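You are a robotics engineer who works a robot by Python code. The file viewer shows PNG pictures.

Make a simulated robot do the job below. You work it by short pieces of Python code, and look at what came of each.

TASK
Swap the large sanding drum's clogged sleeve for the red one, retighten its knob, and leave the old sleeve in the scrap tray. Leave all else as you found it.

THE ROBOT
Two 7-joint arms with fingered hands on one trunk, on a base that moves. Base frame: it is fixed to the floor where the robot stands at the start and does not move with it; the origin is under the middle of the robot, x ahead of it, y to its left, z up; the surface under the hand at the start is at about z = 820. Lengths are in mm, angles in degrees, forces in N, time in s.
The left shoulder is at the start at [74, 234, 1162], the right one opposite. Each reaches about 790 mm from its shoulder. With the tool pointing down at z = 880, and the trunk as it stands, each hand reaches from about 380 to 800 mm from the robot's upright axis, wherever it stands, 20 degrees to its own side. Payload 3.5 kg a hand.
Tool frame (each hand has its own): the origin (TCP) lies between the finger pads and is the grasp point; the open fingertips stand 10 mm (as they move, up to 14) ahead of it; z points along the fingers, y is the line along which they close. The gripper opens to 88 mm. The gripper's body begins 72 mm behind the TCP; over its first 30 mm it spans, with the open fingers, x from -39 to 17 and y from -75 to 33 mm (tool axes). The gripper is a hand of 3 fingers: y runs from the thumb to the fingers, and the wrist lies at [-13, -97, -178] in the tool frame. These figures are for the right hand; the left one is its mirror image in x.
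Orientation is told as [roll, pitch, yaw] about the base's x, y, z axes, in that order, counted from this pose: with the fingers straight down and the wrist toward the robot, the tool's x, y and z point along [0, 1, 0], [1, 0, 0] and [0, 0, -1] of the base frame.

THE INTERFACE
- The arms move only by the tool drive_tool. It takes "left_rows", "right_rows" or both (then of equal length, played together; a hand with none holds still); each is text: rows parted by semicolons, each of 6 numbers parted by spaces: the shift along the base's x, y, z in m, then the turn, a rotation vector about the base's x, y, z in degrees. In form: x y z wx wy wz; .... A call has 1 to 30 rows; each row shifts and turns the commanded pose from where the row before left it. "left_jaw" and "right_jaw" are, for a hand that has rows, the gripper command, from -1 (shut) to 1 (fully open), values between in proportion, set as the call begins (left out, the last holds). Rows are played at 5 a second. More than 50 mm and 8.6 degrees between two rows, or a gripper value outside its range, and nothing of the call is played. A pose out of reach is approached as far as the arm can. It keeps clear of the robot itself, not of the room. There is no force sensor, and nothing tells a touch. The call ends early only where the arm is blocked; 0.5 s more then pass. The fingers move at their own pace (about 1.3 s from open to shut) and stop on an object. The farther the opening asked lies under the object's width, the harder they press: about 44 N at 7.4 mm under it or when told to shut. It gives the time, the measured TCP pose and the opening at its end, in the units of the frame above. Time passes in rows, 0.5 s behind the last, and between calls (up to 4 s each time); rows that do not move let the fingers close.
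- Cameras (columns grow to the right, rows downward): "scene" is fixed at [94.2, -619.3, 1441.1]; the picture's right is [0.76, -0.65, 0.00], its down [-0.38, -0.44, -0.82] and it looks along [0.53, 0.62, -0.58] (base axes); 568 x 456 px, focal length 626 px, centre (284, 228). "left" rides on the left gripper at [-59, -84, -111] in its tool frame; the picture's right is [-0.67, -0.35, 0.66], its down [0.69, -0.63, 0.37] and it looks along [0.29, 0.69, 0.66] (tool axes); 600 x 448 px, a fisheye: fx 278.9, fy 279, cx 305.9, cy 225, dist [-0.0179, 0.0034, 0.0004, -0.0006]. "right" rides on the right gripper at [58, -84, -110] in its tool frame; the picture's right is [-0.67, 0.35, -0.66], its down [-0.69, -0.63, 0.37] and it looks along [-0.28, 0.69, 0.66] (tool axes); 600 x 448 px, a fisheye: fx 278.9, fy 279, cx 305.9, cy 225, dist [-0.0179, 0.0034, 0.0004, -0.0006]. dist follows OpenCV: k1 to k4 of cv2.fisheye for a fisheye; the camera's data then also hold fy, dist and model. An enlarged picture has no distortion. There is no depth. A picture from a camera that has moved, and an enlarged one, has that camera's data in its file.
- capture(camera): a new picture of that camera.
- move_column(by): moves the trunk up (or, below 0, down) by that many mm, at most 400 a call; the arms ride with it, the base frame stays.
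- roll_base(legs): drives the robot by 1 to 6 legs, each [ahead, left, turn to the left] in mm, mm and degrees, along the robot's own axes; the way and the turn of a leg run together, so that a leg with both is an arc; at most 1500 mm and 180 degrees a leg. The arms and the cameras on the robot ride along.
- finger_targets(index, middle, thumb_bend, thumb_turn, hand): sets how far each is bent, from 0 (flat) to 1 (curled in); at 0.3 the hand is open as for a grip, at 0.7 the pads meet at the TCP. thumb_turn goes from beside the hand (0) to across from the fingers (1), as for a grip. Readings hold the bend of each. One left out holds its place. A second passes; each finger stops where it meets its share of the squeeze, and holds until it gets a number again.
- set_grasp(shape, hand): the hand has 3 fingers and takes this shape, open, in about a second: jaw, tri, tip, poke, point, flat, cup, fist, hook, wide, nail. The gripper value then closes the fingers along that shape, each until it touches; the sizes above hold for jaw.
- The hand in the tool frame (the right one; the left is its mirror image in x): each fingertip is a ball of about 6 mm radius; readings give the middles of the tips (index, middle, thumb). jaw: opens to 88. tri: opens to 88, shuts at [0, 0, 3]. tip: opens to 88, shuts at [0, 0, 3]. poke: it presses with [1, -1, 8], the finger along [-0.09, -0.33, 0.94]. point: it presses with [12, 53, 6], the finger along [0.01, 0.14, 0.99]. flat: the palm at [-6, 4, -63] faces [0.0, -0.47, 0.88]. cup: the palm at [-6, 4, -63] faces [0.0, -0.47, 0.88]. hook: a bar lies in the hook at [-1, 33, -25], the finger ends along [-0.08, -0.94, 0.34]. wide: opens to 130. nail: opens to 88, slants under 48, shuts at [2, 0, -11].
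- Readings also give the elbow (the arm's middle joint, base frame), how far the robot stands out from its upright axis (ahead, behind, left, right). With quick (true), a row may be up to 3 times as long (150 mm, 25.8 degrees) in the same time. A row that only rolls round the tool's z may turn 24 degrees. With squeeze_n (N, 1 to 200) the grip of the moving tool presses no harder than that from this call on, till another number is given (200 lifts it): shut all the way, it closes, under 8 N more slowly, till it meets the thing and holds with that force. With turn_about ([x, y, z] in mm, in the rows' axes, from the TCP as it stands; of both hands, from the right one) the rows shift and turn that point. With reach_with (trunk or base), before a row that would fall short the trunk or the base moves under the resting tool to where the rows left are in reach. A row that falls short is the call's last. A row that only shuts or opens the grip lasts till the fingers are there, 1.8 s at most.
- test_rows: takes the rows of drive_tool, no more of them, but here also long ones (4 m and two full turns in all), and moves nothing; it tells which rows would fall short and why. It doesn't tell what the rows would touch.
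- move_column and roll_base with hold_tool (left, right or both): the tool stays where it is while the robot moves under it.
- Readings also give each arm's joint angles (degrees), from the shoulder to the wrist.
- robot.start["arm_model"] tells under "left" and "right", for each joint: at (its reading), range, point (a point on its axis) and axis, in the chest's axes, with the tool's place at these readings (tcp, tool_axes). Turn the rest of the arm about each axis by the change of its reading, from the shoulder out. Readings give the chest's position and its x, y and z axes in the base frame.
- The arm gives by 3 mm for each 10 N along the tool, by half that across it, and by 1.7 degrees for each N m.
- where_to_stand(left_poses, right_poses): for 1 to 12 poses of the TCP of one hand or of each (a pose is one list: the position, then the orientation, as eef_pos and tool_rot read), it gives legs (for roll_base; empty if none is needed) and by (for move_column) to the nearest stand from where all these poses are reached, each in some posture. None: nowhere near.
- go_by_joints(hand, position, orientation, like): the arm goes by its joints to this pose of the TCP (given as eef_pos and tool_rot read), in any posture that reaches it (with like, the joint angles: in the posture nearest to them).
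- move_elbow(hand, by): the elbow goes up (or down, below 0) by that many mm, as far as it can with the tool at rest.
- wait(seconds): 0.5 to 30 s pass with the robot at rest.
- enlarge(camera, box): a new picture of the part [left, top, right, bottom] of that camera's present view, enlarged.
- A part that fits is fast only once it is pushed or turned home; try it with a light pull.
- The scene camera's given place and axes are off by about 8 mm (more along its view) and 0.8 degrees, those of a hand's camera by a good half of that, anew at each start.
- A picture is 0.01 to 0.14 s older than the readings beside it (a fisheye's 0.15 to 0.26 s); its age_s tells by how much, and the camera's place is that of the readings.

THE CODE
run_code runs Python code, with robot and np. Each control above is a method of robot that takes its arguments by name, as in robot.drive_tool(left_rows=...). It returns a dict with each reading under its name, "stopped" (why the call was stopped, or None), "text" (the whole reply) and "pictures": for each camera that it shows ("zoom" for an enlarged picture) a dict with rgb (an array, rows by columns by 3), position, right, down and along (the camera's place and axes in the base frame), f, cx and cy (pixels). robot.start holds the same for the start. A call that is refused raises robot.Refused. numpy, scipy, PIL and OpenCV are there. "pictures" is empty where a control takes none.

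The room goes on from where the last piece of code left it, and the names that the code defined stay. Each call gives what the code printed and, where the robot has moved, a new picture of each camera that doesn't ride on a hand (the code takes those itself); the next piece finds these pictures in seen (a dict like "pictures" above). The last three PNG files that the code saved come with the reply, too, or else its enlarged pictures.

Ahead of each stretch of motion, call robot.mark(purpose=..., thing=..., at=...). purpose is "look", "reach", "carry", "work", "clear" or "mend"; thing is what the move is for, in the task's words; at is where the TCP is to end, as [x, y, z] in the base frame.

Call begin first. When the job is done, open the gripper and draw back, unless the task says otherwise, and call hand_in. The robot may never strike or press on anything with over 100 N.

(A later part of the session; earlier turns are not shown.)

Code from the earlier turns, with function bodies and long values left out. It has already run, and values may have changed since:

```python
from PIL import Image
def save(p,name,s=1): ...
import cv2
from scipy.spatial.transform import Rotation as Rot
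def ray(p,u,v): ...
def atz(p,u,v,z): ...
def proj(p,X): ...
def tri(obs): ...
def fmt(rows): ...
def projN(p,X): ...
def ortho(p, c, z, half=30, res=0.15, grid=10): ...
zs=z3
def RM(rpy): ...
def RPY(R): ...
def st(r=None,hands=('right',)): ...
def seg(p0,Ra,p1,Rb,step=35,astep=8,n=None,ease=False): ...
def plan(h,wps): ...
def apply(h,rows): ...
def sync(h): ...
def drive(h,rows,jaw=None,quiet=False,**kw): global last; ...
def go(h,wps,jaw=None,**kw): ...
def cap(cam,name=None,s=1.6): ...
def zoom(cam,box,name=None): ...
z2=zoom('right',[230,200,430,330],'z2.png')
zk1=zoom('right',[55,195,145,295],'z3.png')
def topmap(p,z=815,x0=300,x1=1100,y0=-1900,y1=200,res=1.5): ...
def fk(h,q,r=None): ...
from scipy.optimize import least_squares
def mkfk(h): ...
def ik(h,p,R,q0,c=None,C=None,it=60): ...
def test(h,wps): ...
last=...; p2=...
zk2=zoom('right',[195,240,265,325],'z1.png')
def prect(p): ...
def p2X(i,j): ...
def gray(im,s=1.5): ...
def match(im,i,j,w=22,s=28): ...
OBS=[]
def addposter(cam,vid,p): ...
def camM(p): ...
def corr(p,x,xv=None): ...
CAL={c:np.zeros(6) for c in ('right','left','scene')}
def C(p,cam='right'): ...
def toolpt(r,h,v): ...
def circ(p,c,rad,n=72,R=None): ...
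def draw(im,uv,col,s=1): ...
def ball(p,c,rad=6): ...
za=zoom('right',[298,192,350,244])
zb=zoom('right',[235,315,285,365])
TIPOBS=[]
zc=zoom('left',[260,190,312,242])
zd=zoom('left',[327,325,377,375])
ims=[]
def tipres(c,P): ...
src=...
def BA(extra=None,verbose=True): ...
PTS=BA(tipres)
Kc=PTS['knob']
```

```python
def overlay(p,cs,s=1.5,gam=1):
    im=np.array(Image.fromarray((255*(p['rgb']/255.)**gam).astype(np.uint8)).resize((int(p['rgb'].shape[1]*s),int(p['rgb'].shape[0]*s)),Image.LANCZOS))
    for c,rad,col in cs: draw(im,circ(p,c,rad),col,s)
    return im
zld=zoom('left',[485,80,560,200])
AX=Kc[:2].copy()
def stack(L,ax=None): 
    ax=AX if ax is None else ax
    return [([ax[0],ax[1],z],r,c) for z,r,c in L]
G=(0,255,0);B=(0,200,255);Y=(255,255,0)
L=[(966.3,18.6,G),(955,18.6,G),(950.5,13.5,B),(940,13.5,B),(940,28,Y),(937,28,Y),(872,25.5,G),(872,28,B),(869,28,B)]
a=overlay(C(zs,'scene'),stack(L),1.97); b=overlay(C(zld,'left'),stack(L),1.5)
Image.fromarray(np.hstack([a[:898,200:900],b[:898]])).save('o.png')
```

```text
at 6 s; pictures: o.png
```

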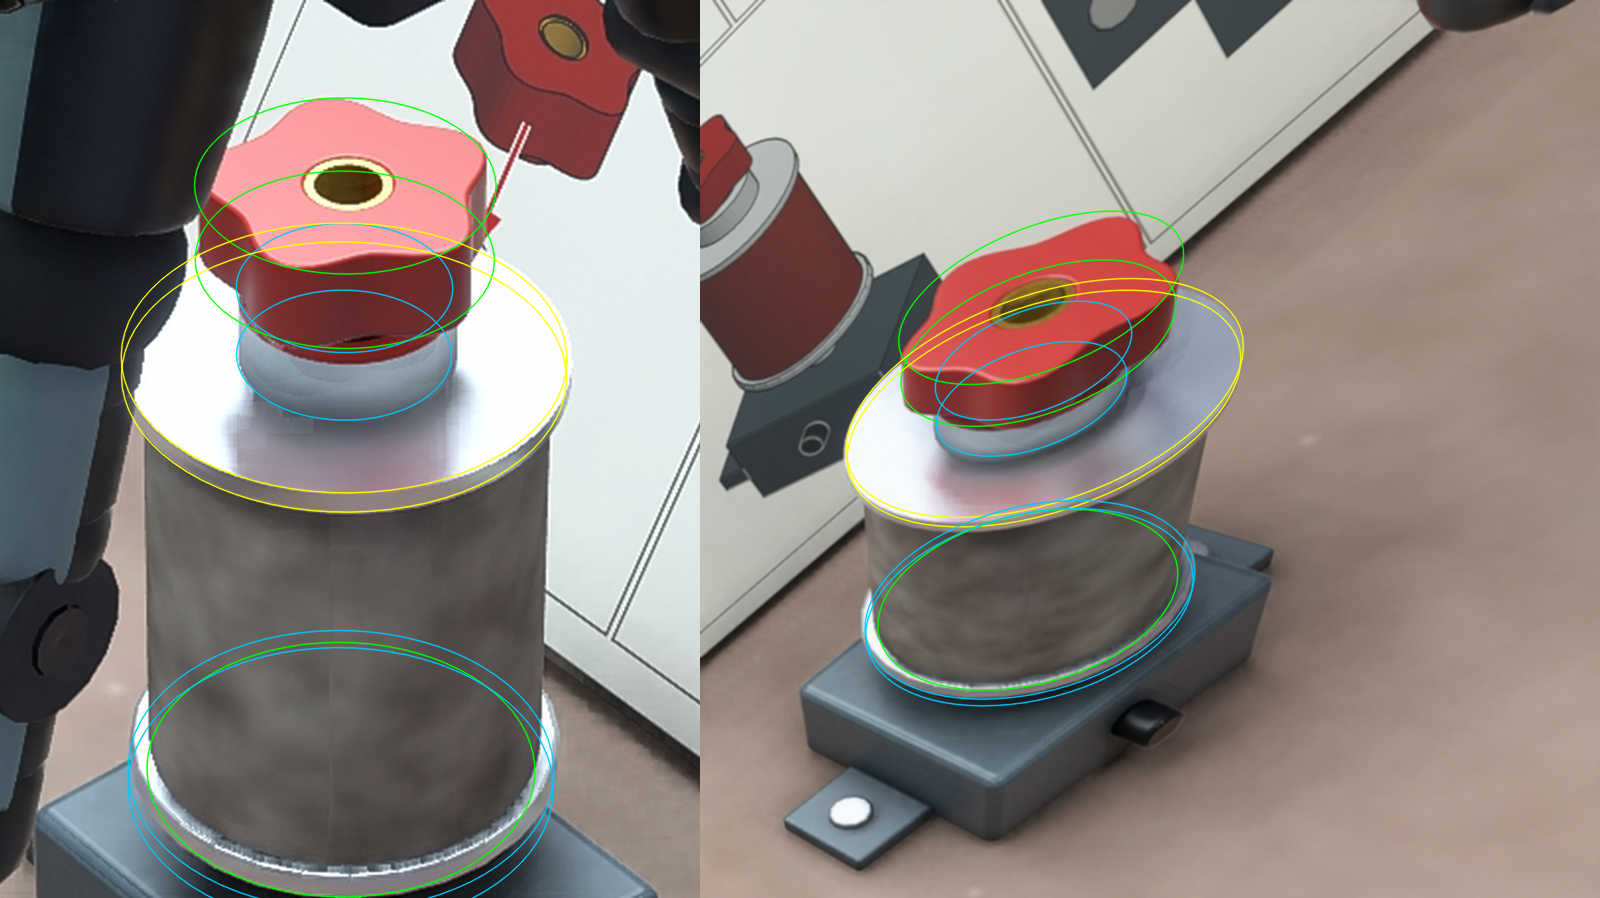

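```python
AX=np.array([534.0,-121.8])
robot.mark(purpose='reach',thing='knob',at=[534,-122,967])
go('right',[([*AX,990],[0,0,-10],dict(n=2)),([*AX,967],None,dict(n=2))],jaw=0.3)
z=zoom('right',[230,200,370,340],'z1.png'); 
Image.fromarray(overlay(C(z),stack([(966.3,5.6,G),(966.3,18.6,G),(940,28,Y)]))).save('z1.png')
zl1=zoom('left',[485,70,560,200],'z2.png')
test('right',[([*AX,967],[0,0,62],dict(n=6)),([*AX,967],[0,0,134],dict(n=6)),([*AX,967],[0,0,62],dict(n=6)),([*AX,967],[0,0,-10],dict(n=6))])
```

```text
t 6.8 stopped None
right [533.9, -122.2, 966.9] [-0.1, 0.3, -10.1] w 52.5 | cmd [ 534.  -121.8  967. ] [  0.   0. -10.]
   tips [[4.8, 32.4, 4.1], [-8.7, 33.0, 2.9], [-0.2, -30.5, 3.3]] bend [0.46, 0.45, 0.47, 0.99] q [68.6, 44.3, -48.5, 110.9, 83.5, -123.7, 118.2] elb [327.3, -374.9, 1071.3]
every row is in reach
at 7 s; pictures: scene, z1.png, z2.png
```

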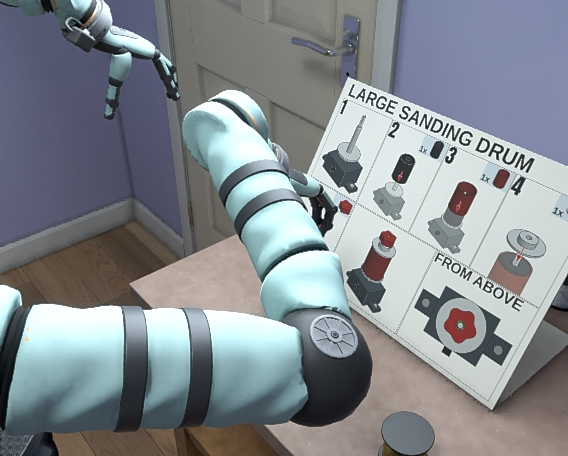

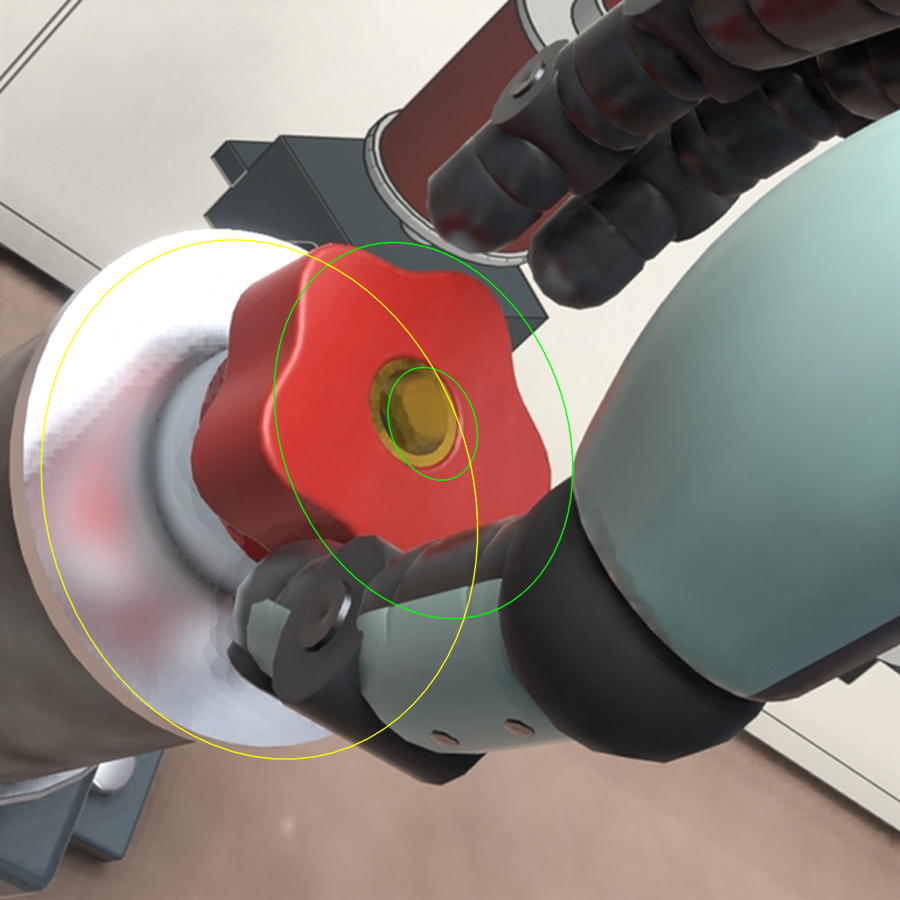

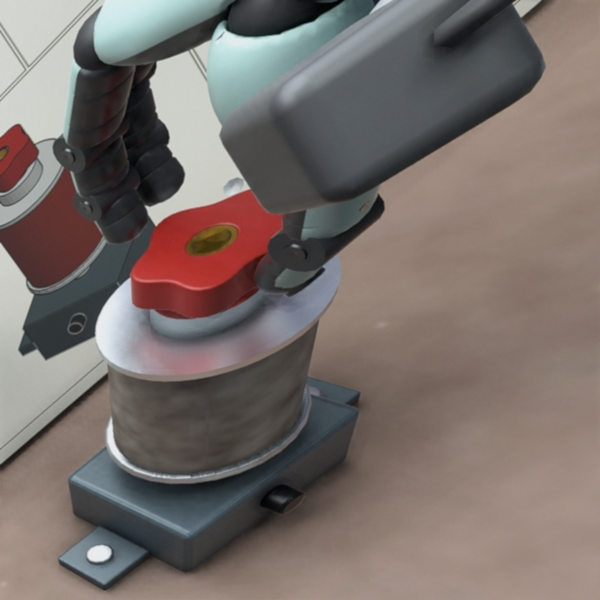

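```python
p3=cap('right'); addposter('right',3,p3)
OBS.append(('knob','right',3,z,416/1.5,413/1.5,0.0006))
OBS.append(('knob','left',11,zl1,212,239,0.0008)); addposter('left',11,cap('left'))
PTS=BA(tipres)
```

```text
right 3 59
left 11 49
right [  1.02   2.   -10.83  -0.15  -0.03   0.24] +- [0.56 0.56 0.84 0.13 0.11 0.12]
left [ 0.51  1.9   0.51  0.28 -0.33 -0.13] +- [0.66 0.66 0.97 0.15 0.15 0.13]
scene [-2.91 -1.84 -3.38  0.39 -0.39  0.04] +- [3.28 3.01 1.91 0.21 0.24 0.18]
rms 0.8136650323107856 views [[-0.02  0.03 -0.68  0.12 -0.04  0.03]
 [-0.64 -0.64  0.47 -0.07 -0.13  0.05]
 [-0.24 -0.12  0.71 -0.03  0.   -0.12]
 [ 0.65  0.41 -0.64  0.04  0.14  0.07]
 [ 0.11  0.23 -0.04 -0.06  0.01 -0.01]
 [-0.06  0.08 -0.08  0.04 -0.03 -0.  ]
 [-0.01 -0.01 -0.    0.01 -0.01  0.  ]]
boltL [535.5  -75.45 834.36] +- [1.23 0.81 2.78]
boltR [ 535.18 -167.16  829.43] +- [1.38 0.92 2.39]
knob [ 534.95 -121.76  964.78] +- [0.71 0.54 0.98]
extra [ 1.28  0.89  0.77  0.7   0.25  0.53 -1.11  1.52 -1.12 -0.16  0.1  -0.15 -0.05  0.26  0.1  -1.49  0.41 -0.24]
at 7 s; pictures: none, as the robot has not moved
```

```python
AX=np.array([535.0,-121.8]); ZG=962.5
go('right',[([*AX,ZG],None,dict(n=1))],quiet=True)
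drive('right',[[0]*6],jaw=-1)
za0=zoom('left',[485,70,560,200]); zb0=zoom('right',[200,200,370,370])
robot.mark(purpose='work',thing='knob',at=[535,-122,963])
go('right',[([*AX,ZG],[0,0,26],dict(n=5))])
za1=zoom('left',[485,70,560,200]); zb1=zoom('right',[200,200,370,370])
Image.fromarray(np.vstack([np.hstack([za0['rgb'],zb0['rgb']]),np.hstack([za1['rgb'],zb1['rgb']])])).save('o.png')
```

```text
t 9.7 stopped None
right [536.1, -121.0, 961.9] [-0.1, 0.3, -10.1] w 23.3 | cmd [ 535.  -121.8  962.5] [  0.   0. -10.]
   tips [[6.1, 18.4, 2.4], [-8.9, 18.8, 2.8], [0.6, -21.0, 1.6]] bend [0.59, 0.59, 0.55, 1.0] q [68.1, 43.9, -48.7, 110.4, 82.4, -123.0, 117.6] elb [328.2, -370.8, 1073.1]
t 11.1 stopped None
right [533.0, -120.3, 961.4] [0.0, -0.2, 26.0] w 21.1 | cmd [ 535.  -121.8  962.5] [ 0.  0. 26.]
   tips [[6.4, 17.8, 2.6], [-8.3, 20.4, 2.8], [-0.6, -20.3, 2.7]] bend [0.59, 0.58, 0.6, 1.0] q [59.8, 47.7, -37.9, 110.3, 81.4, -96.5, 64.1] elb [297.8, -402.1, 1047.7]
at 11 s; pictures: scene, o.png
```

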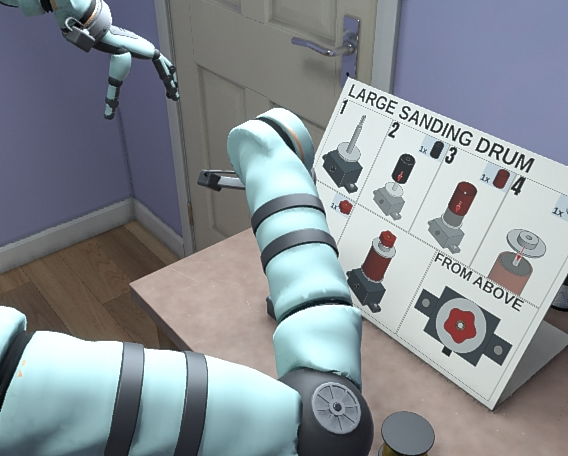

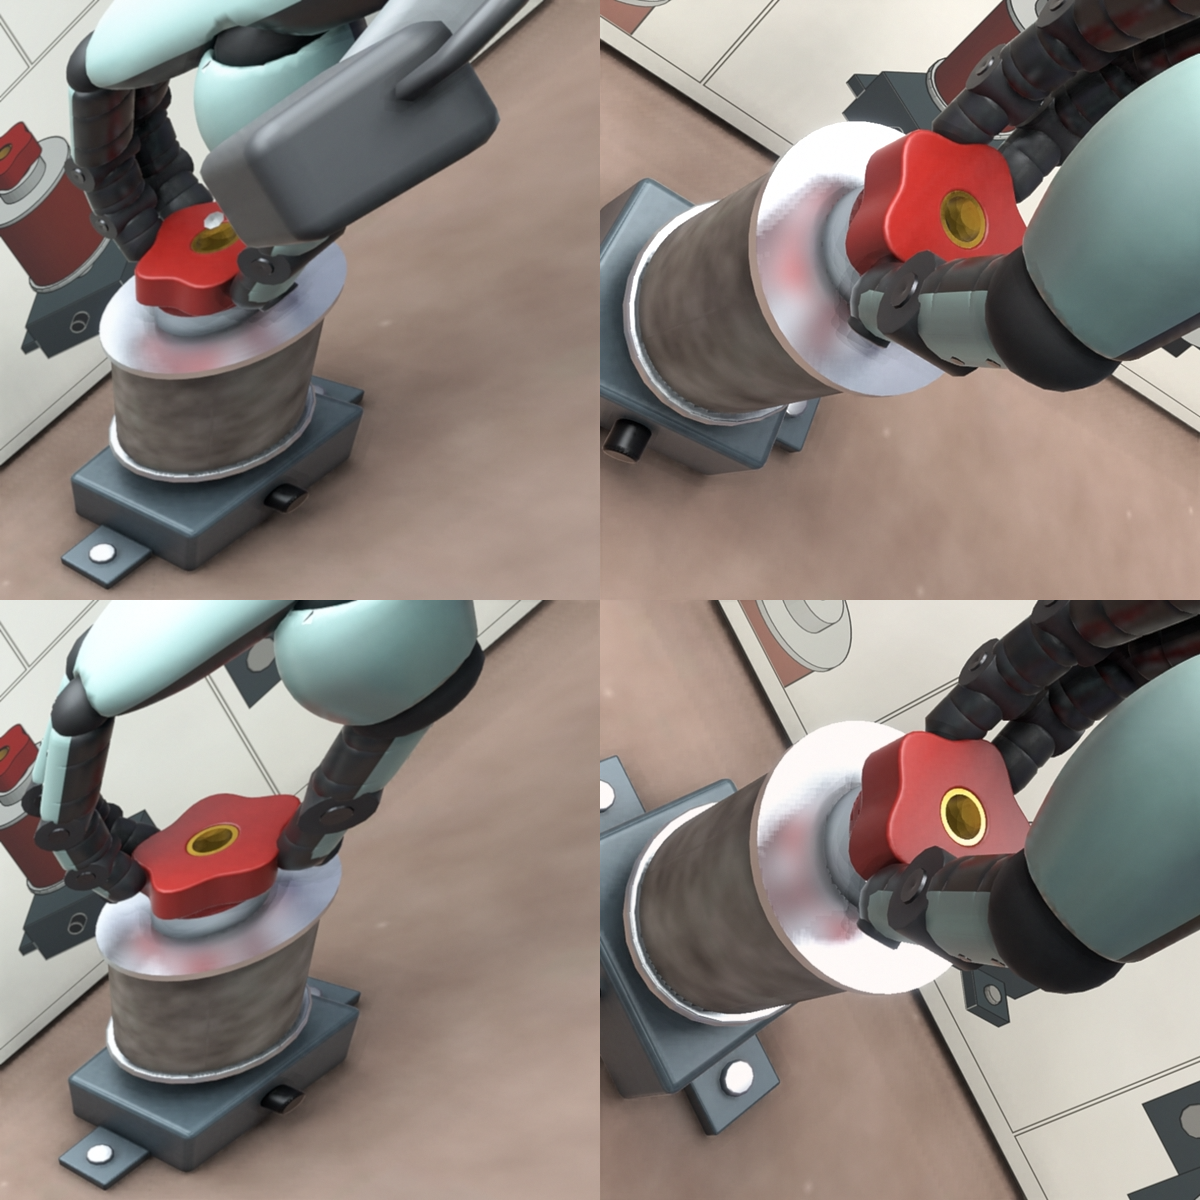

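```python
OBS.append(('knob','right',4,zb1,364,216,0.0007)); addposter('right',4,cap('right'))
go('right',[([*AX,ZG+.5],[0,0,134],dict(n=8))])
za2=zoom('left',[485,70,560,200]); zb2=zoom('right',[200,200,370,370]); p5=cap('right','r.png',1.6)
Image.fromarray(np.hstack([za2['rgb'],zb2['rgb']])).save('o.png')
```

```text
right 4 13
t 13.2 stopped None
right [535.2, -122.7, 963.3] [0.1, -0.3, 133.8] w 21.3 | cmd [ 535.  -121.8  963. ] [  0.   0. 134.]
   tips [[5.4, 18.2, 3.0], [-8.7, 18.3, 3.2], [5.6, -19.8, 2.5]] bend [0.59, 0.59, 0.55, 0.97] q [76.8, 34.3, -42.2, 60.2, 153.8, -135.6, -39.6] elb [358.7, -317.9, 1092.0]
at 13 s; pictures: scene, r.png, o.png
```

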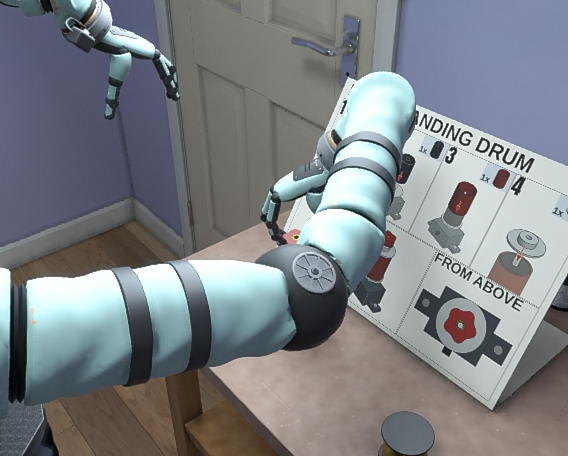

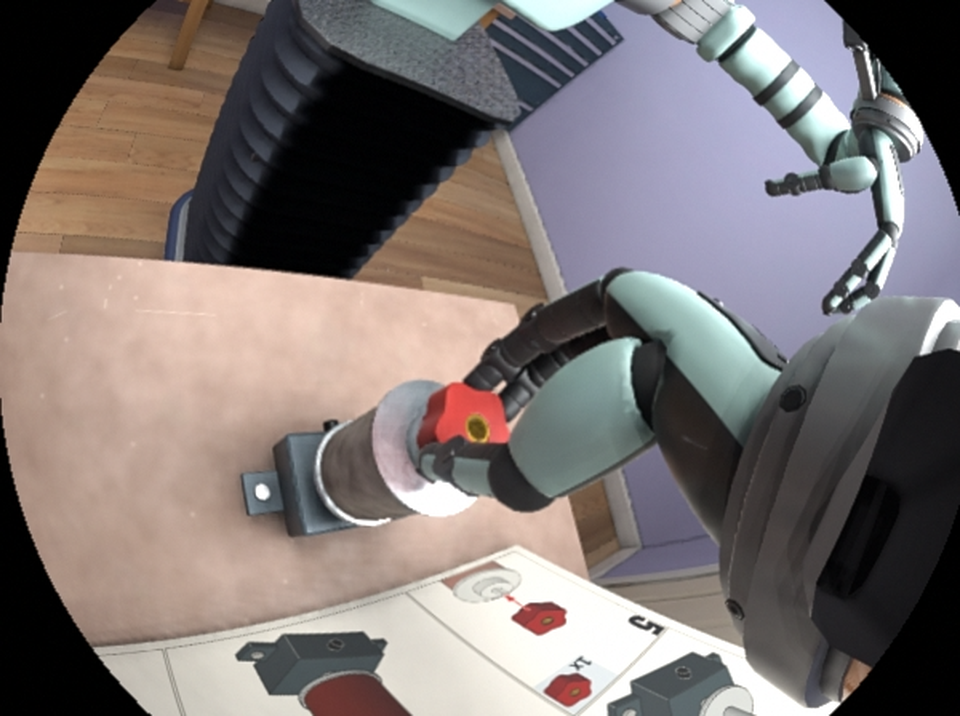

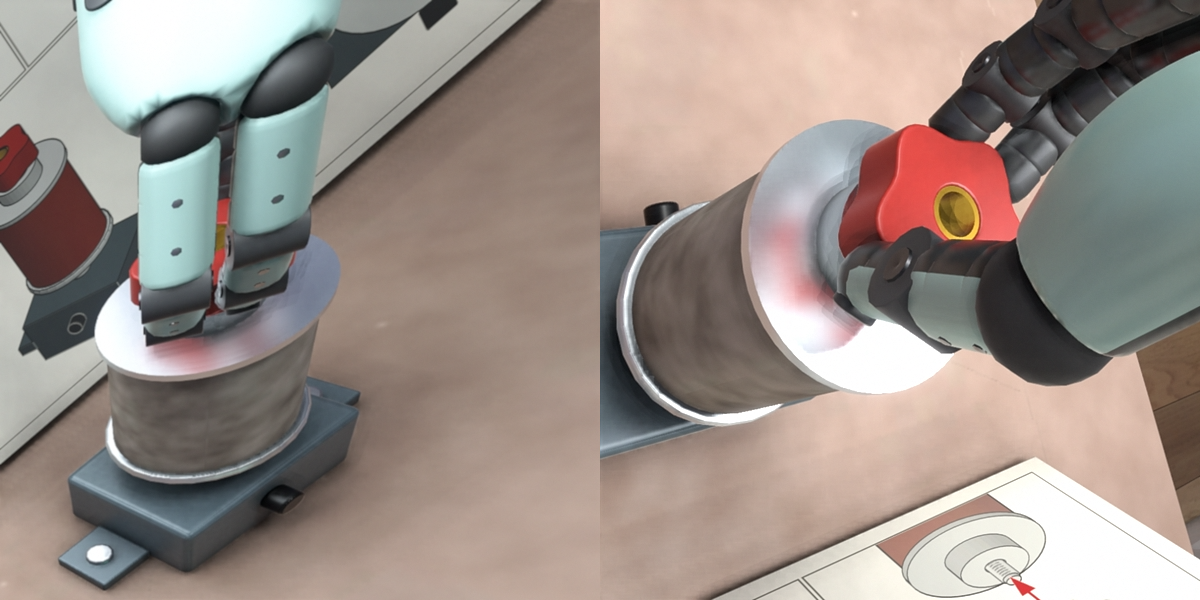

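```python
zt=zoom('right',[60,0,220,120],'z1.png')
print(atz(C(p5),176/1.6,68/1.6,0))
OBS.append(('boltR','right',5,p5,262/1.6,491/1.6,0.002)); addposter('right',5,p5)
def brass(z):
    # centre of the knob's brass bush in a picture
    hsv=cv2.cvtColor(z['rgb'],cv2.COLOR_RGB2HSV); m=((hsv[...,0]>14)&(hsv[...,0]<35)&(hsv[...,1]>110)).astype(np.uint8)
    m=cv2.morphologyEx(m,cv2.MORPH_CLOSE,np.ones((5,5),np.uint8))
    cs,_=cv2.findContours(m,cv2.RETR_EXTERNAL,cv2.CHAIN_APPROX_NONE); c=max(cs,key=cv2.contourArea); h=cv2.convexHull(c); M=cv2.moments(h)
    return M['m10']/M['m00']+.5,M['m01']/M['m00']+.5,M['m00']
for z_ in (z,zb0,zb1,zb2):
    u,v,a=brass(z_); print(round(u,1),round(v,1),a,atz(C(z_),u,v,964.8))
```

```text
[-1054.32  -324.03     0.  ]
right 5 11
275.8 275.4 3032.0 [ 534.53 -120.21  964.8 ]
362.9 219.5 1853.5 [ 532.85 -121.64  964.8 ]
362.7 213.1 1634.5 [ 534.62 -120.28  964.8 ]
356.8 214.2 1878.5 [ 533.57 -124.66  964.8 ]
at 13 s; pictures: z1.png
```

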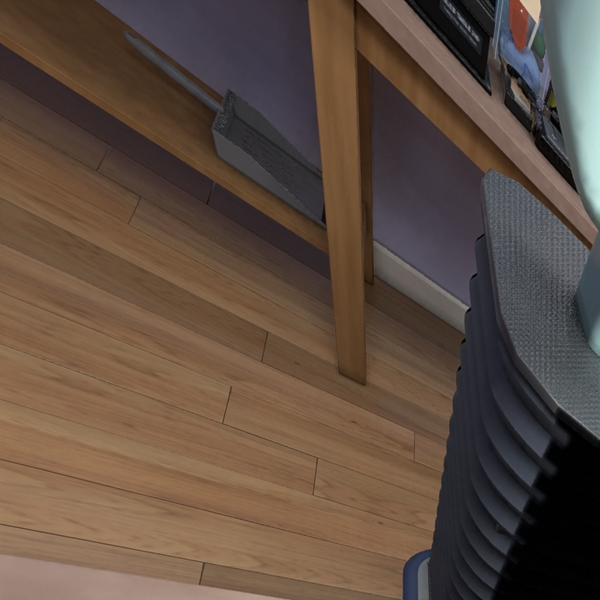

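```python
zt=zoom('right',[0,0,200,150],'z1.png'); print(zt['f'],zt['cx'],zt['cy'],zt['along'])
zt2=zoom('right',[110,0,200,30],'z2.png')
```

```text
323.8 694.1 694.1 [-0.28  0.7  -0.66]
at 13 s; pictures: z1.png, z2.png
```

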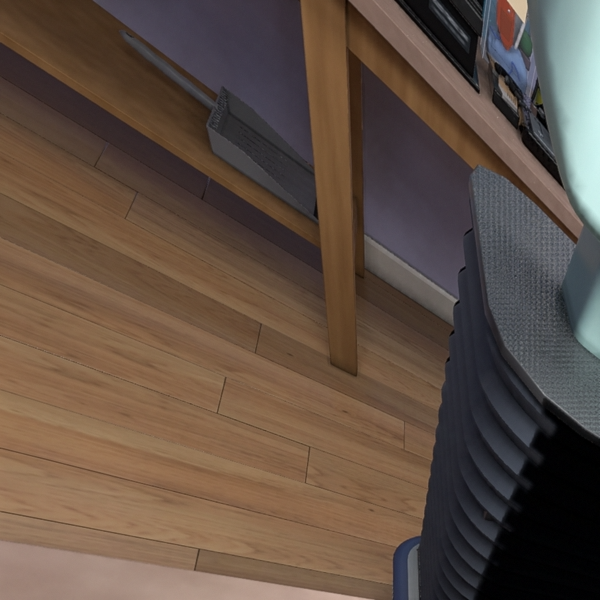

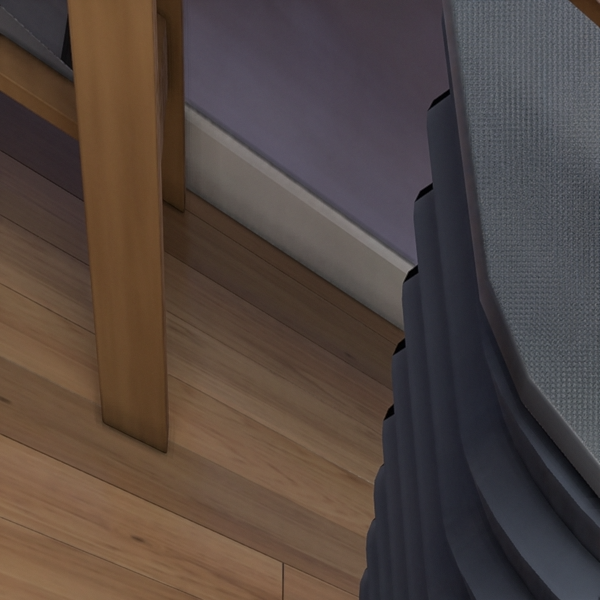

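```python
Z6=[0]*6
robot.mark(purpose='work',thing='knob',at=[535,-122,963])
drive('right',[Z6]+plan('right',[([*AX,ZG+.5],[0,0,-10],dict(n=8))]),jaw=0.25)
zl2=zoom('left',[485,70,560,200]); z6=zoom('right',[230,200,370,340])
Image.fromarray(np.vstack([np.hstack([zl1['rgb'],z['rgb']]),np.hstack([zl2['rgb'],z6['rgb']])])).save('o.png')
for z_,c in ((z,'right'),(z6,'right'),(zl1,'left'),(zl2,'left')):
    u,v,a=brass(z_); print(round(u,1),round(v,1),a,atz(C(z_,c),u,v,964.8))
```

```text
t 16.5 stopped None
right [535.3, -121.1, 963.8] [0.1, 0.1, -10.2] w 54.7 | cmd [ 535.  -121.8  963. ] [  0.   0. -10.]
   tips [[5.2, 32.4, 3.4], [-9.1, 33.5, 2.7], [0.2, -34.3, 3.6]] bend [0.45, 0.45, 0.45, 0.99] q [69.3, 45.0, -49.9, 110.7, 82.9, -121.7, 117.9] elb [330.2, -376.9, 1073.1]
275.8 275.4 3032.0 [ 534.53 -120.21  964.8 ]
300.3 280.8 3123.5 [ 534.47 -120.98  964.8 ]
211.8 240.6 935.0 [ 534.4  -121.27  964.8 ]
214.2 238.0 966.0 [ 533.64 -120.3   964.8 ]
at 16 s; pictures: scene, o.png
```

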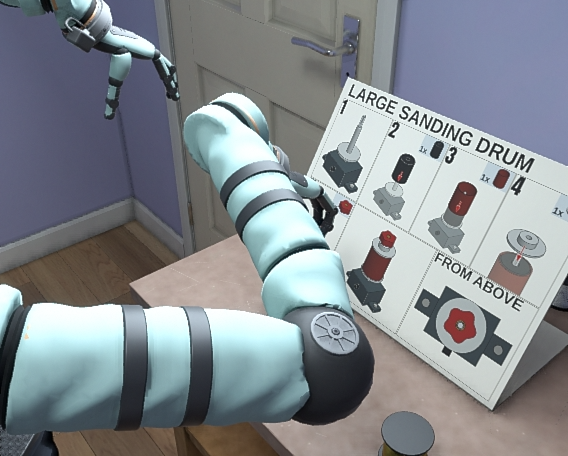

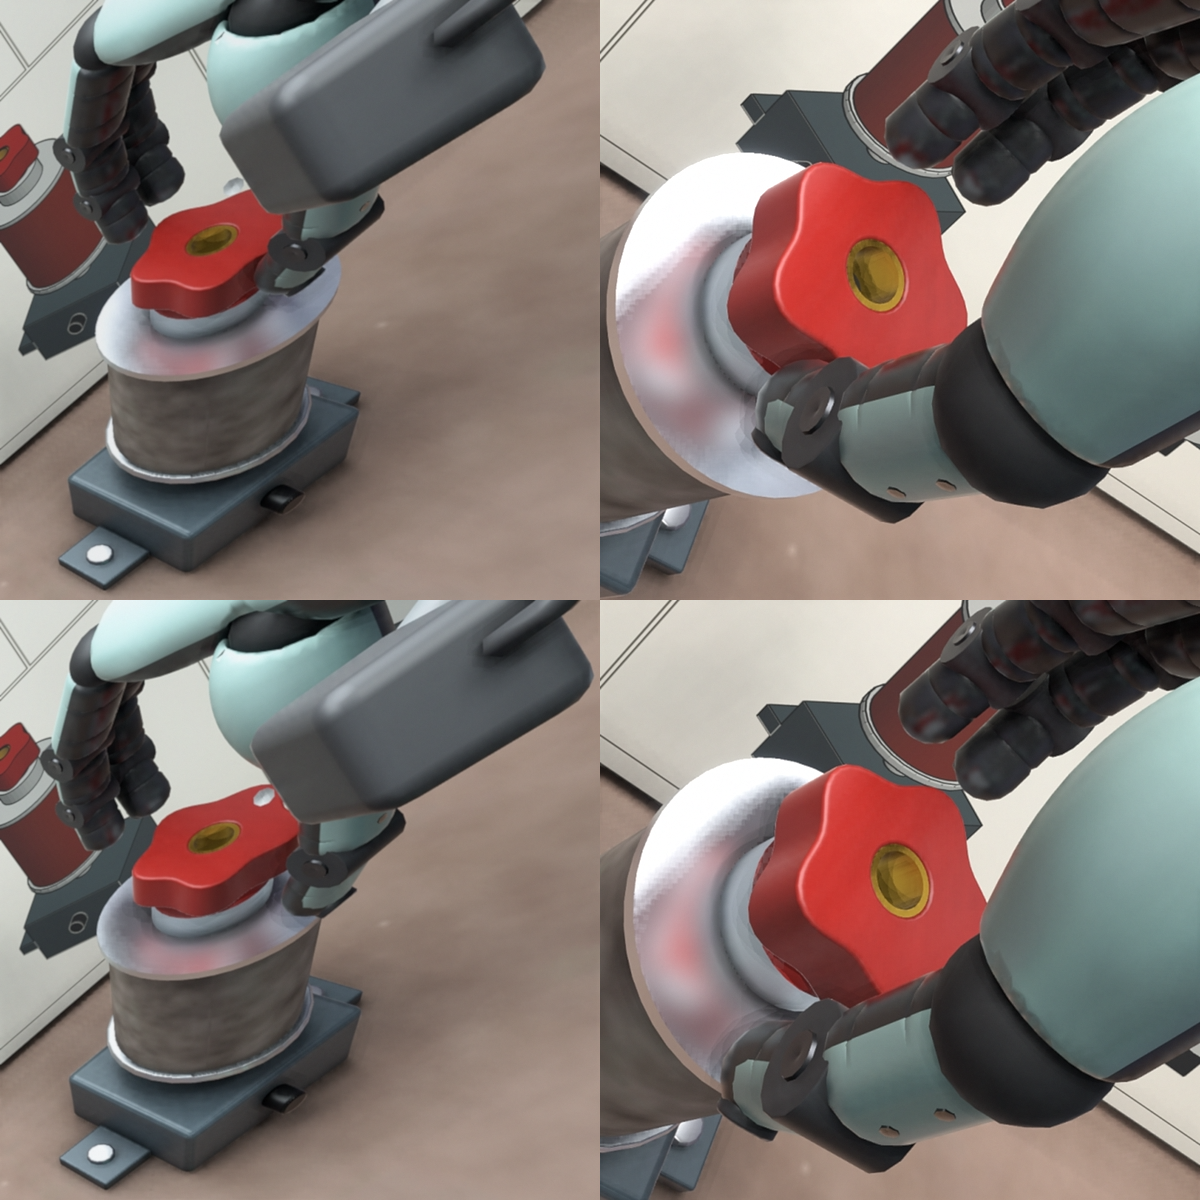

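```python
P=[*AX,ZG+.5]
for lo,hi in ((-46,134),(-46,150),(-64,152),(-82,134)):
    print(lo,hi); test('right',[(P,[0,0,lo],dict(n=4)),(P,[0,0,40],dict(n=5)),(P,[0,0,hi],dict(n=8)),(P,[0,0,40],dict(n=6)),(P,[0,0,lo],dict(n=7))])
def edgepts(z,c,rad,a0=0,a1=360,w=1.2,n=90,pol=0):
    # sub-pixel edge points near a horizontal circle
    g=cv2.GaussianBlur(z['rgb'].astype(np.float32),(0,0),1.0); out=[]
    for a in np.radians(np.linspace(a0,a1,n,endpoint=False)):
        t=np.linspace(-w,w,41); X=np.array(c)+np.outer(rad+t,[np.cos(a),np.sin(a),0]); uv=projN(z,X)
        if uv.min()<2 or uv[:,0].max()>g.shape[1]-2 or uv[:,1].max()>g.shape[0]-2: continue
        s=cv2.remap(g,(uv[None,:,0]-.5).astype(np.float32),(uv[None,:,1]-.5).astype(np.float32),cv2.INTER_LINEAR)[0]
        d=np.linalg.norm(s[2:]-s[:-2],axis=1); k=np.argmax(d)
        if 0<k<len(d)-1 and d[k]>4: out.append(uv[k+1])
    return np.array(out)
def fitcirc(z,uv,zz,c0,rad=None):
    P=np.array([atz(z,u,v,zz)[:2] for u,v in uv])
    if rad is None:
        s=least_squares(lambda x:np.linalg.norm(P-x[:2],axis=1)-x[2],[*c0[:2],np.median(np.linalg.norm(P-c0[:2],axis=1))],loss='cauchy',f_scale=.15)
    else:
        s=least_squares(lambda x:np.linalg.norm(P-x[:2],axis=1)-rad,[*c0[:2]],loss='cauchy',f_scale=.15)
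    return s.x,np.median(np.abs(s.fun)),len(P)
for z_ in (zk2,z,zb0,zb1,zb2,z6):
    q=C(z_); c=np.r_[AX,938.5]
    for _ in range(2):
        x,e,n=fitcirc(q,edgepts(q,c,28,w=2.5 if _==0 else 1),938.5,c); c=np.r_[x[:2],938.5]
    print(x,e,n,q['position'])
```

```text
-46 134
every row is in reach
-46 150
every row is in reach
-64 152
right hand would fall short: row 17 (row 17: joint 5 at its end (1 is at the shoulder); short by 1.0 mm and 4.0 degrees; another posture of the arm reaches the last pose; with reach_with the robot looks for a place from which the rows are in reach)
-82 134
every row is in reach
[ 534.97 -121.63   28.45] 0.043211351591256886 73 [ 450.32  -52.86 1152.78]
[ 534.9  -120.35   28.15] 0.08032093896548886 35 [ 454.02  -46.29 1085.62]
[ 533.27 -121.74   28.17] 0.04743100082898799 64 [ 454.32  -45.77 1080.01]
[ 534.6  -120.81   28.11] 0.04774502501165756 63 [ 424.85 -107.28 1079.75]
[ 533.6  -124.89   28.25] 0.051412963392751365 66 [ 555.02 -232.42 1080.54]
[ 534.39 -120.85   28.12] 0.04130175436497652 47 [ 454.91  -45.39 1081.61]
at 16 s; pictures: scene
```

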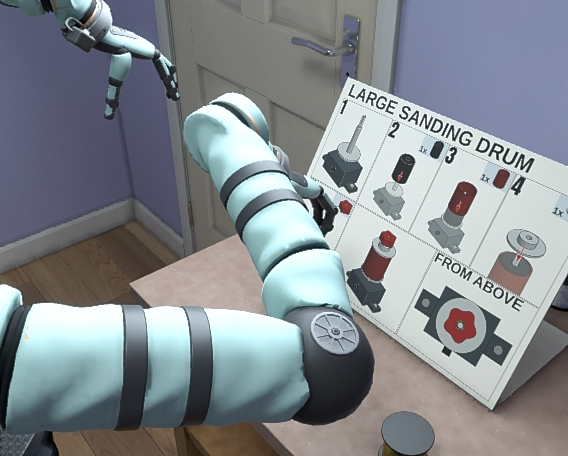

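```python
AX=np.array([534.7,-122.2]); ZG=962.3
go('right',[([*AX,ZG],[0,0,-82],dict(n=9))])
p7=cap('right','r.png',2); z7=zoom('right',[200,200,370,370],'z1.png')
```

```text
t 18.9 stopped None
right [534.3, -121.5, 962.8] [0.0, 0.3, -82.0] w 54.7 | cmd [ 534.7 -122.2  962.3] [  0.   0. -82.]
   tips [[5.2, 32.4, 3.4], [-9.1, 33.5, 2.7], [0.2, -34.3, 3.6]] bend [0.45, 0.45, 0.45, 0.99] q [128.8, 25.5, -129.8, 83.1, 142.2, -94.5, 173.0] elb [338.9, -198.2, 1310.4]
at 19 s; pictures: scene, r.png, z1.png
```

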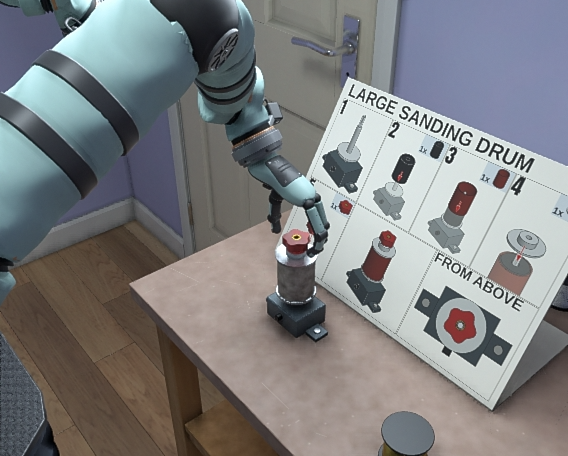

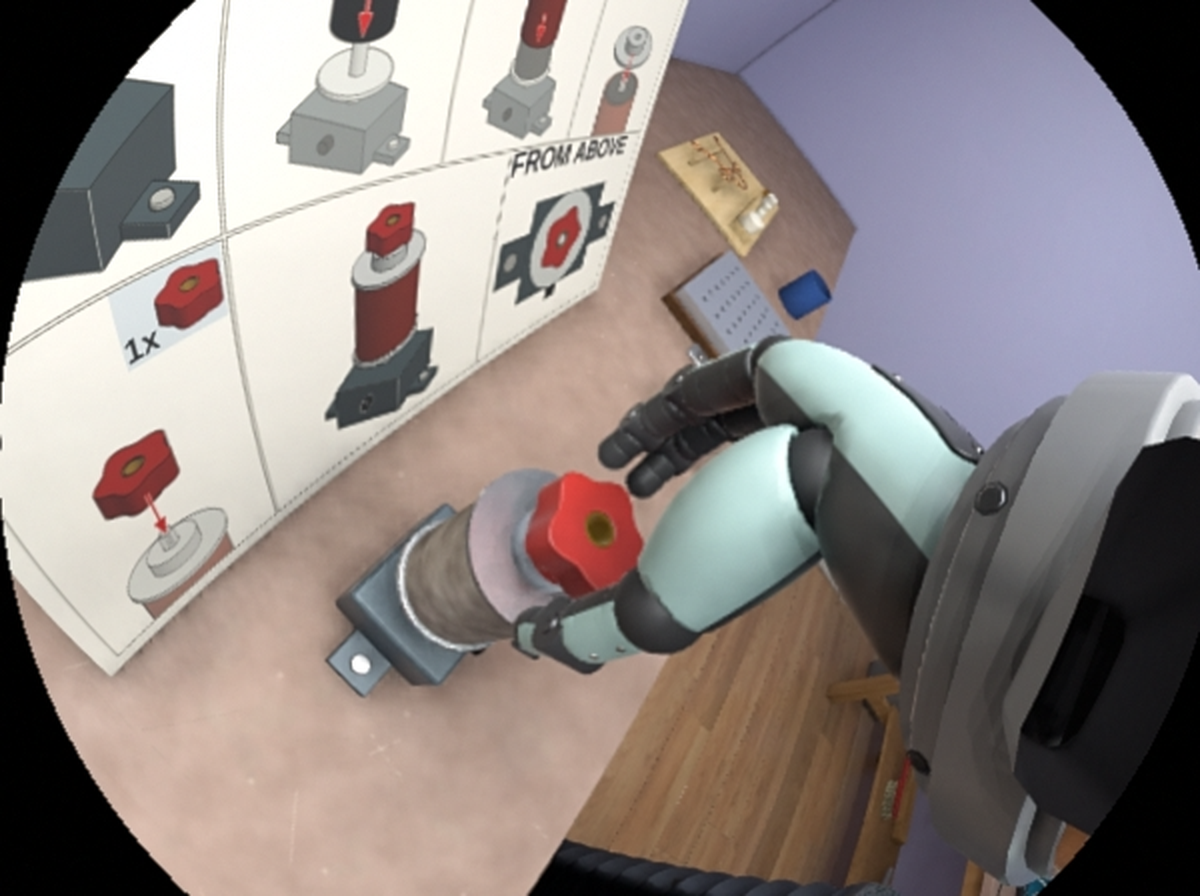

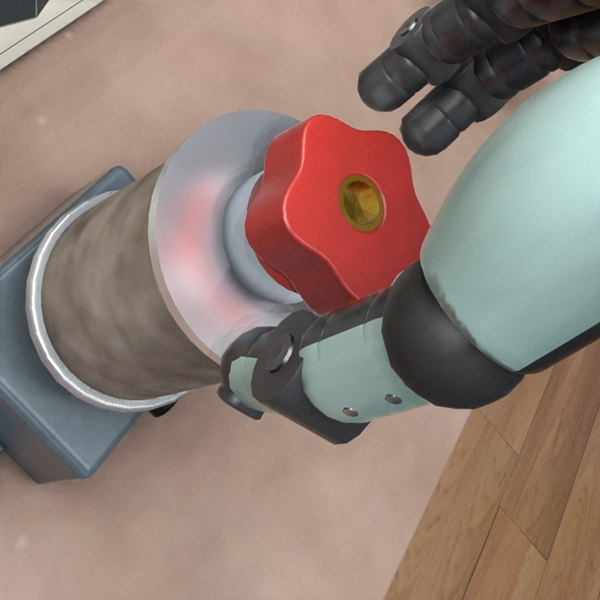

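```python
zt=zoom('right',[400,320,560,448],'z1.png')
zt=zoom('right',[320,20,440,190],'z2.png')
save(z2,'z3.png') if False else None
Image.fromarray(p2['rgb'][350:448,300:470]).resize((170*6,98*6),Image.LANCZOS).save('z3.png')
```

```text
at 19 s; pictures: z1.png, z2.png, z3.png
```

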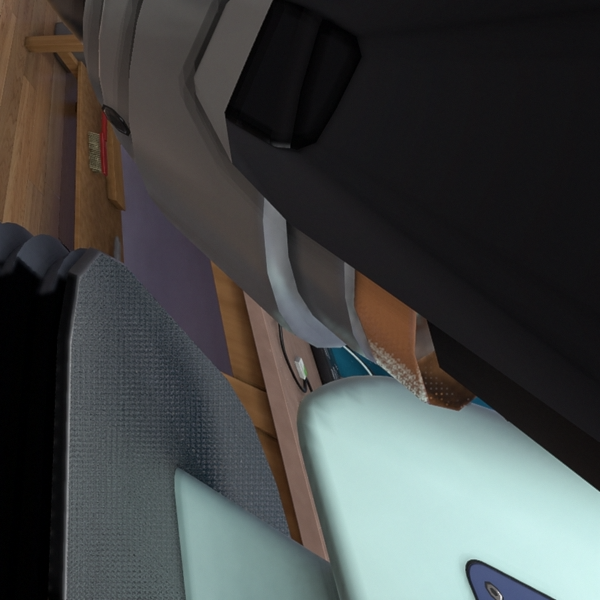

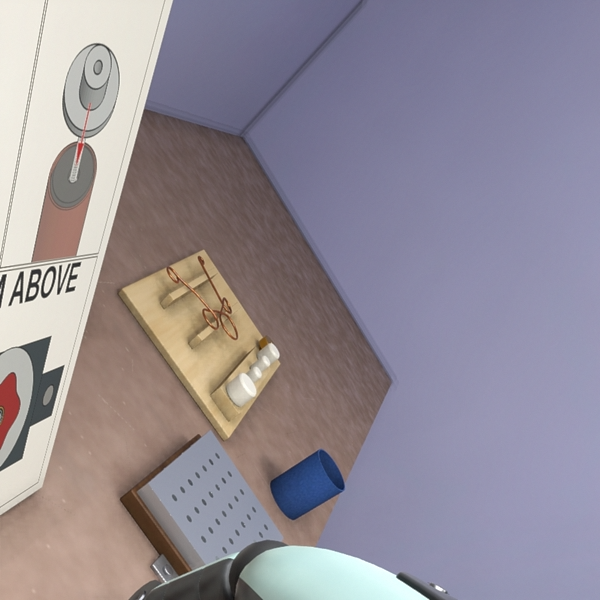

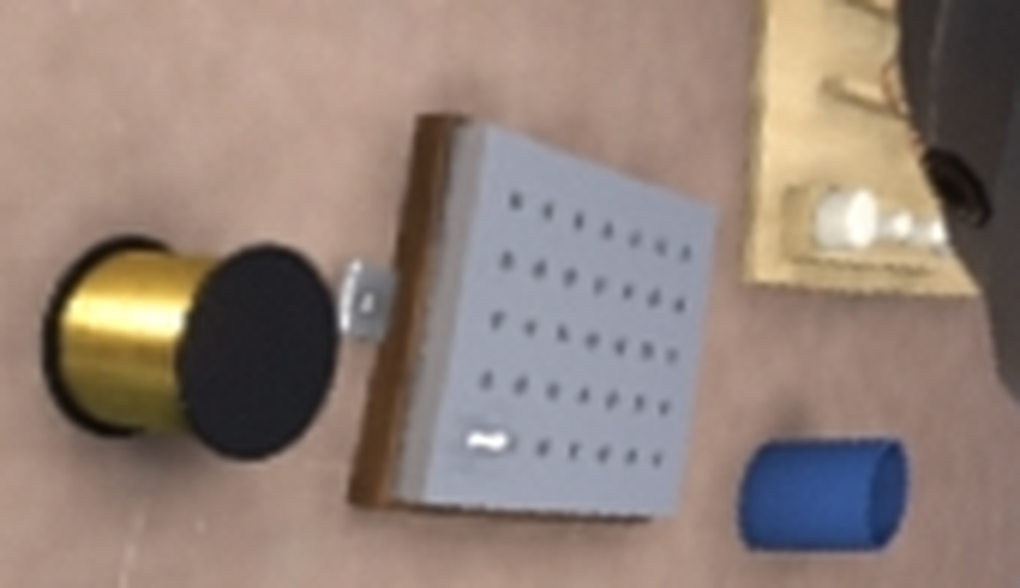

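```python
ZW=937.0
def washer_c(z_,cam='right'):
    q=C(z_,cam); c=np.r_[AX,ZW]
    for k in range(3):
        x,e,n=fitcirc(q,edgepts(q,c,28.3,w=(3,1.2,.8)[k]),ZW,c); c=np.r_[x[:2],ZW]
    return x,e,n
def knob_h(z_,cam='right'):
    q=C(z_,cam); x,e,n=washer_c(z_,cam); u,v,a=brass(z_); d=ray(q,u,v); o=q['position']
    t=((x[:2]-o[:2])@d[:2])/(d[:2]@d[:2]); P=o+t*d
    return P[2],np.linalg.norm(P[:2]-x[:2]),x
for z_ in (zk2,z,zb0,zb1,zb2,z6,z7): print(knob_h(z_))
addposter('right',7,p7); OBS.append(('boltL','right',7,p7,180,332,0.002))
drive('right',[Z6],jaw=-0.7)
go('right',[([*AX,ZG+1],[0,0,26],dict(n=7)),([*AX,ZG+1.5],[0,0,134],dict(n=7))])
z8=zoom('right',[200,200,370,370],'z1.png'); print(knob_h(z8))
```

```text
(np.float64(963.4600896654091), np.float64(0.27987101645762086), array([ 535.56, -122.12,   28.65]))
(np.float64(963.2126172635881), np.float64(0.19195072345881545), array([ 535.72, -121.03,   28.42]))
(np.float64(963.2696104464536), np.float64(0.2463429031292218), array([ 534.06, -122.47,   28.43]))
(np.float64(963.5500813107228), np.float64(0.5269822024774699), array([ 535.76, -120.95,   28.4 ]))
(np.float64(963.87721207152), np.float64(0.010096494376620446), array([ 533.41, -123.79,   28.51]))
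(np.float64(965.081509441939), np.float64(0.1575177071537886), array([ 534.17, -120.91,   28.7 ]))
(np.float64(1003.3697997617362), np.float64(53.531533855909906), array([ 534.61, -122.21,   27.76]))
right 7 36
t 20.4 stopped None
right [535.5, -123.2, 962.9] [0.0, 0.3, -81.7] w 24.5 | cmd [ 534.7 -122.2  962.3] [  0.   0. -82.]
   tips [[2.2, 20.4, 3.1], [-9.8, 19.2, 2.9], [1.7, -19.6, 2.6]] bend [0.57, 0.59, 0.57, 1.0] q [128.8, 25.6, -129.7, 83.2, 142.0, -94.5, 172.9] elb [339.6, -203.8, 1309.2]
t 23.8 stopped None
right [536.6, -121.8, 963.6] [-0.2, -0.5, 134.2] w 20.5 | cmd [ 534.7 -122.2  963.8] [  0.   0. 134.]
   tips [[4.9, 20.7, 2.2], [-10.0, 16.9, 2.9], [1.0, -20.4, 2.0]] bend [0.58, 0.6, 0.55, 1.0] q [85.1, 40.4, -63.5, 60.1, 160.5, -119.0, -55.1] elb [360.7, -328.2, 1136.3]
(np.float64(964.6509762030537), np.float64(0.11298243914570251), array([ 533.07, -122.2 ,   28.63]))
at 24 s; pictures: scene, z1.png
```

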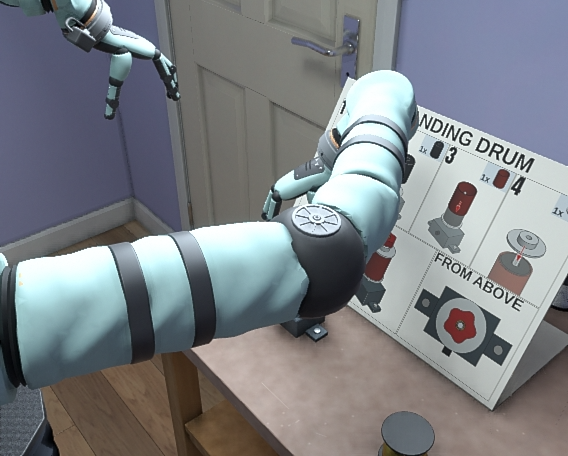

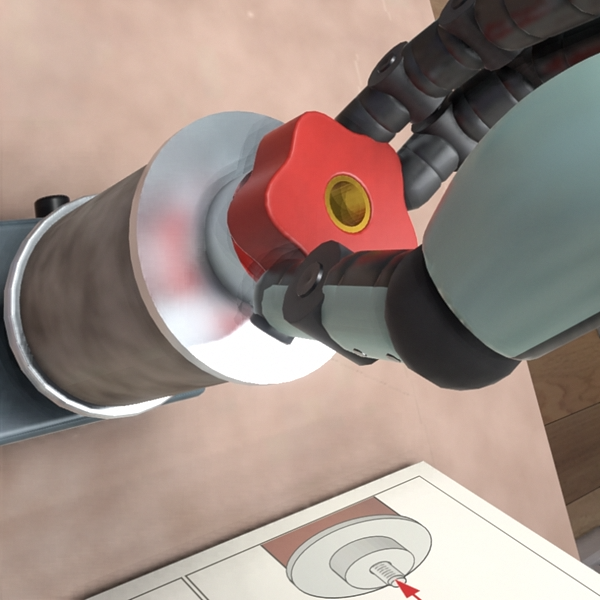

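```python
def brass(z,near=None,rad=70):
    hsv=cv2.cvtColor(z['rgb'],cv2.COLOR_RGB2HSV); m=((hsv[...,0]>14)&(hsv[...,0]<35)&(hsv[...,1]>110)).astype(np.uint8)
    if near is not None:
        k=np.zeros_like(m); cv2.circle(k,(int(near[0]),int(near[1])),rad,1,-1); m*=k
    m=cv2.morphologyEx(m,cv2.MORPH_CLOSE,np.ones((5,5),np.uint8))
    cs,_=cv2.findContours(m,cv2.RETR_EXTERNAL,cv2.CHAIN_APPROX_NONE); c=max(cs,key=cv2.contourArea); h=cv2.convexHull(c); M=cv2.moments(h)
    return M['m10']/M['m00']+.5,M['m01']/M['m00']+.5,M['m00']
def knob_h(z_,cam='right',h0=966):
    q=C(z_,cam); x,e,n=washer_c(z_,cam); u,v,a=brass(z_,proj(q,[*x[:2],h0])); d=ray(q,u,v); o=q['position']
    t=((x[:2]-o[:2])@d[:2])/(d[:2]@d[:2]); P=o+t*d
    return round(float(P[2]),2),round(float(np.linalg.norm(P[:2]-x[:2])),2),x
turned=360; top=964.65; LOG=[]
def unscrew():
    global turned,top
    zg=top-1.8
    drive('right',[Z6]+plan('right',[([*AX,zg],[0,0,26],dict(n=6)),([*AX,zg],[0,0,-80],dict(n=7))]),jaw=0.2,quiet=True)
    za=zoom('right',[200,200,370,370])
    drive('right',[Z6],jaw=-0.7,quiet=True)
    go('right',[([*AX,zg+2],[0,0,28],dict(n=7)),([*AX,zg+3],[0,0,136],dict(n=7))])
    zb=zoom('right',[200,200,370,370]); turned+=216
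    h=knob_h(zb,h0=top+1); print(turned,'before',knob_h(za,h0=top),'after',h); LOG.append((turned,h[0],za,zb))
    rise=h[0]-top; top=h[0]; return rise,za,zb
ims=[]
for k in range(2):
    rise,za_,zb_=unscrew(); ims.append(np.hstack([za_['rgb'],zb_['rgb']]))
    if rise>1.5 or last['stopped']: break
Image.fromarray(np.vstack(ims)).save('o.png')
```

```text
t 32.8 stopped None
right [537.5, -122.5, 963.5] [0.0, -0.3, 135.9] w 21.8 | cmd [ 534.7  -122.2   965.85] [  0.   0. 136.]
   tips [[5.2, 20.2, 3.2], [-9.8, 18.2, 3.2], [0.9, -20.3, 2.3]] bend [0.57, 0.59, 0.57, 1.0] q [86.4, 40.4, -65.2, 59.4, 162.1, -120.0, -56.1] elb [361.1, -326.9, 1141.6]
576 before (966.19, 0.11, array([ 535.7 , -125.2 ,   28.28])) after (967.26, 0.11, array([ 534.1 , -122.56,   28.38]))
at 33 s; pictures: scene, o.png
```

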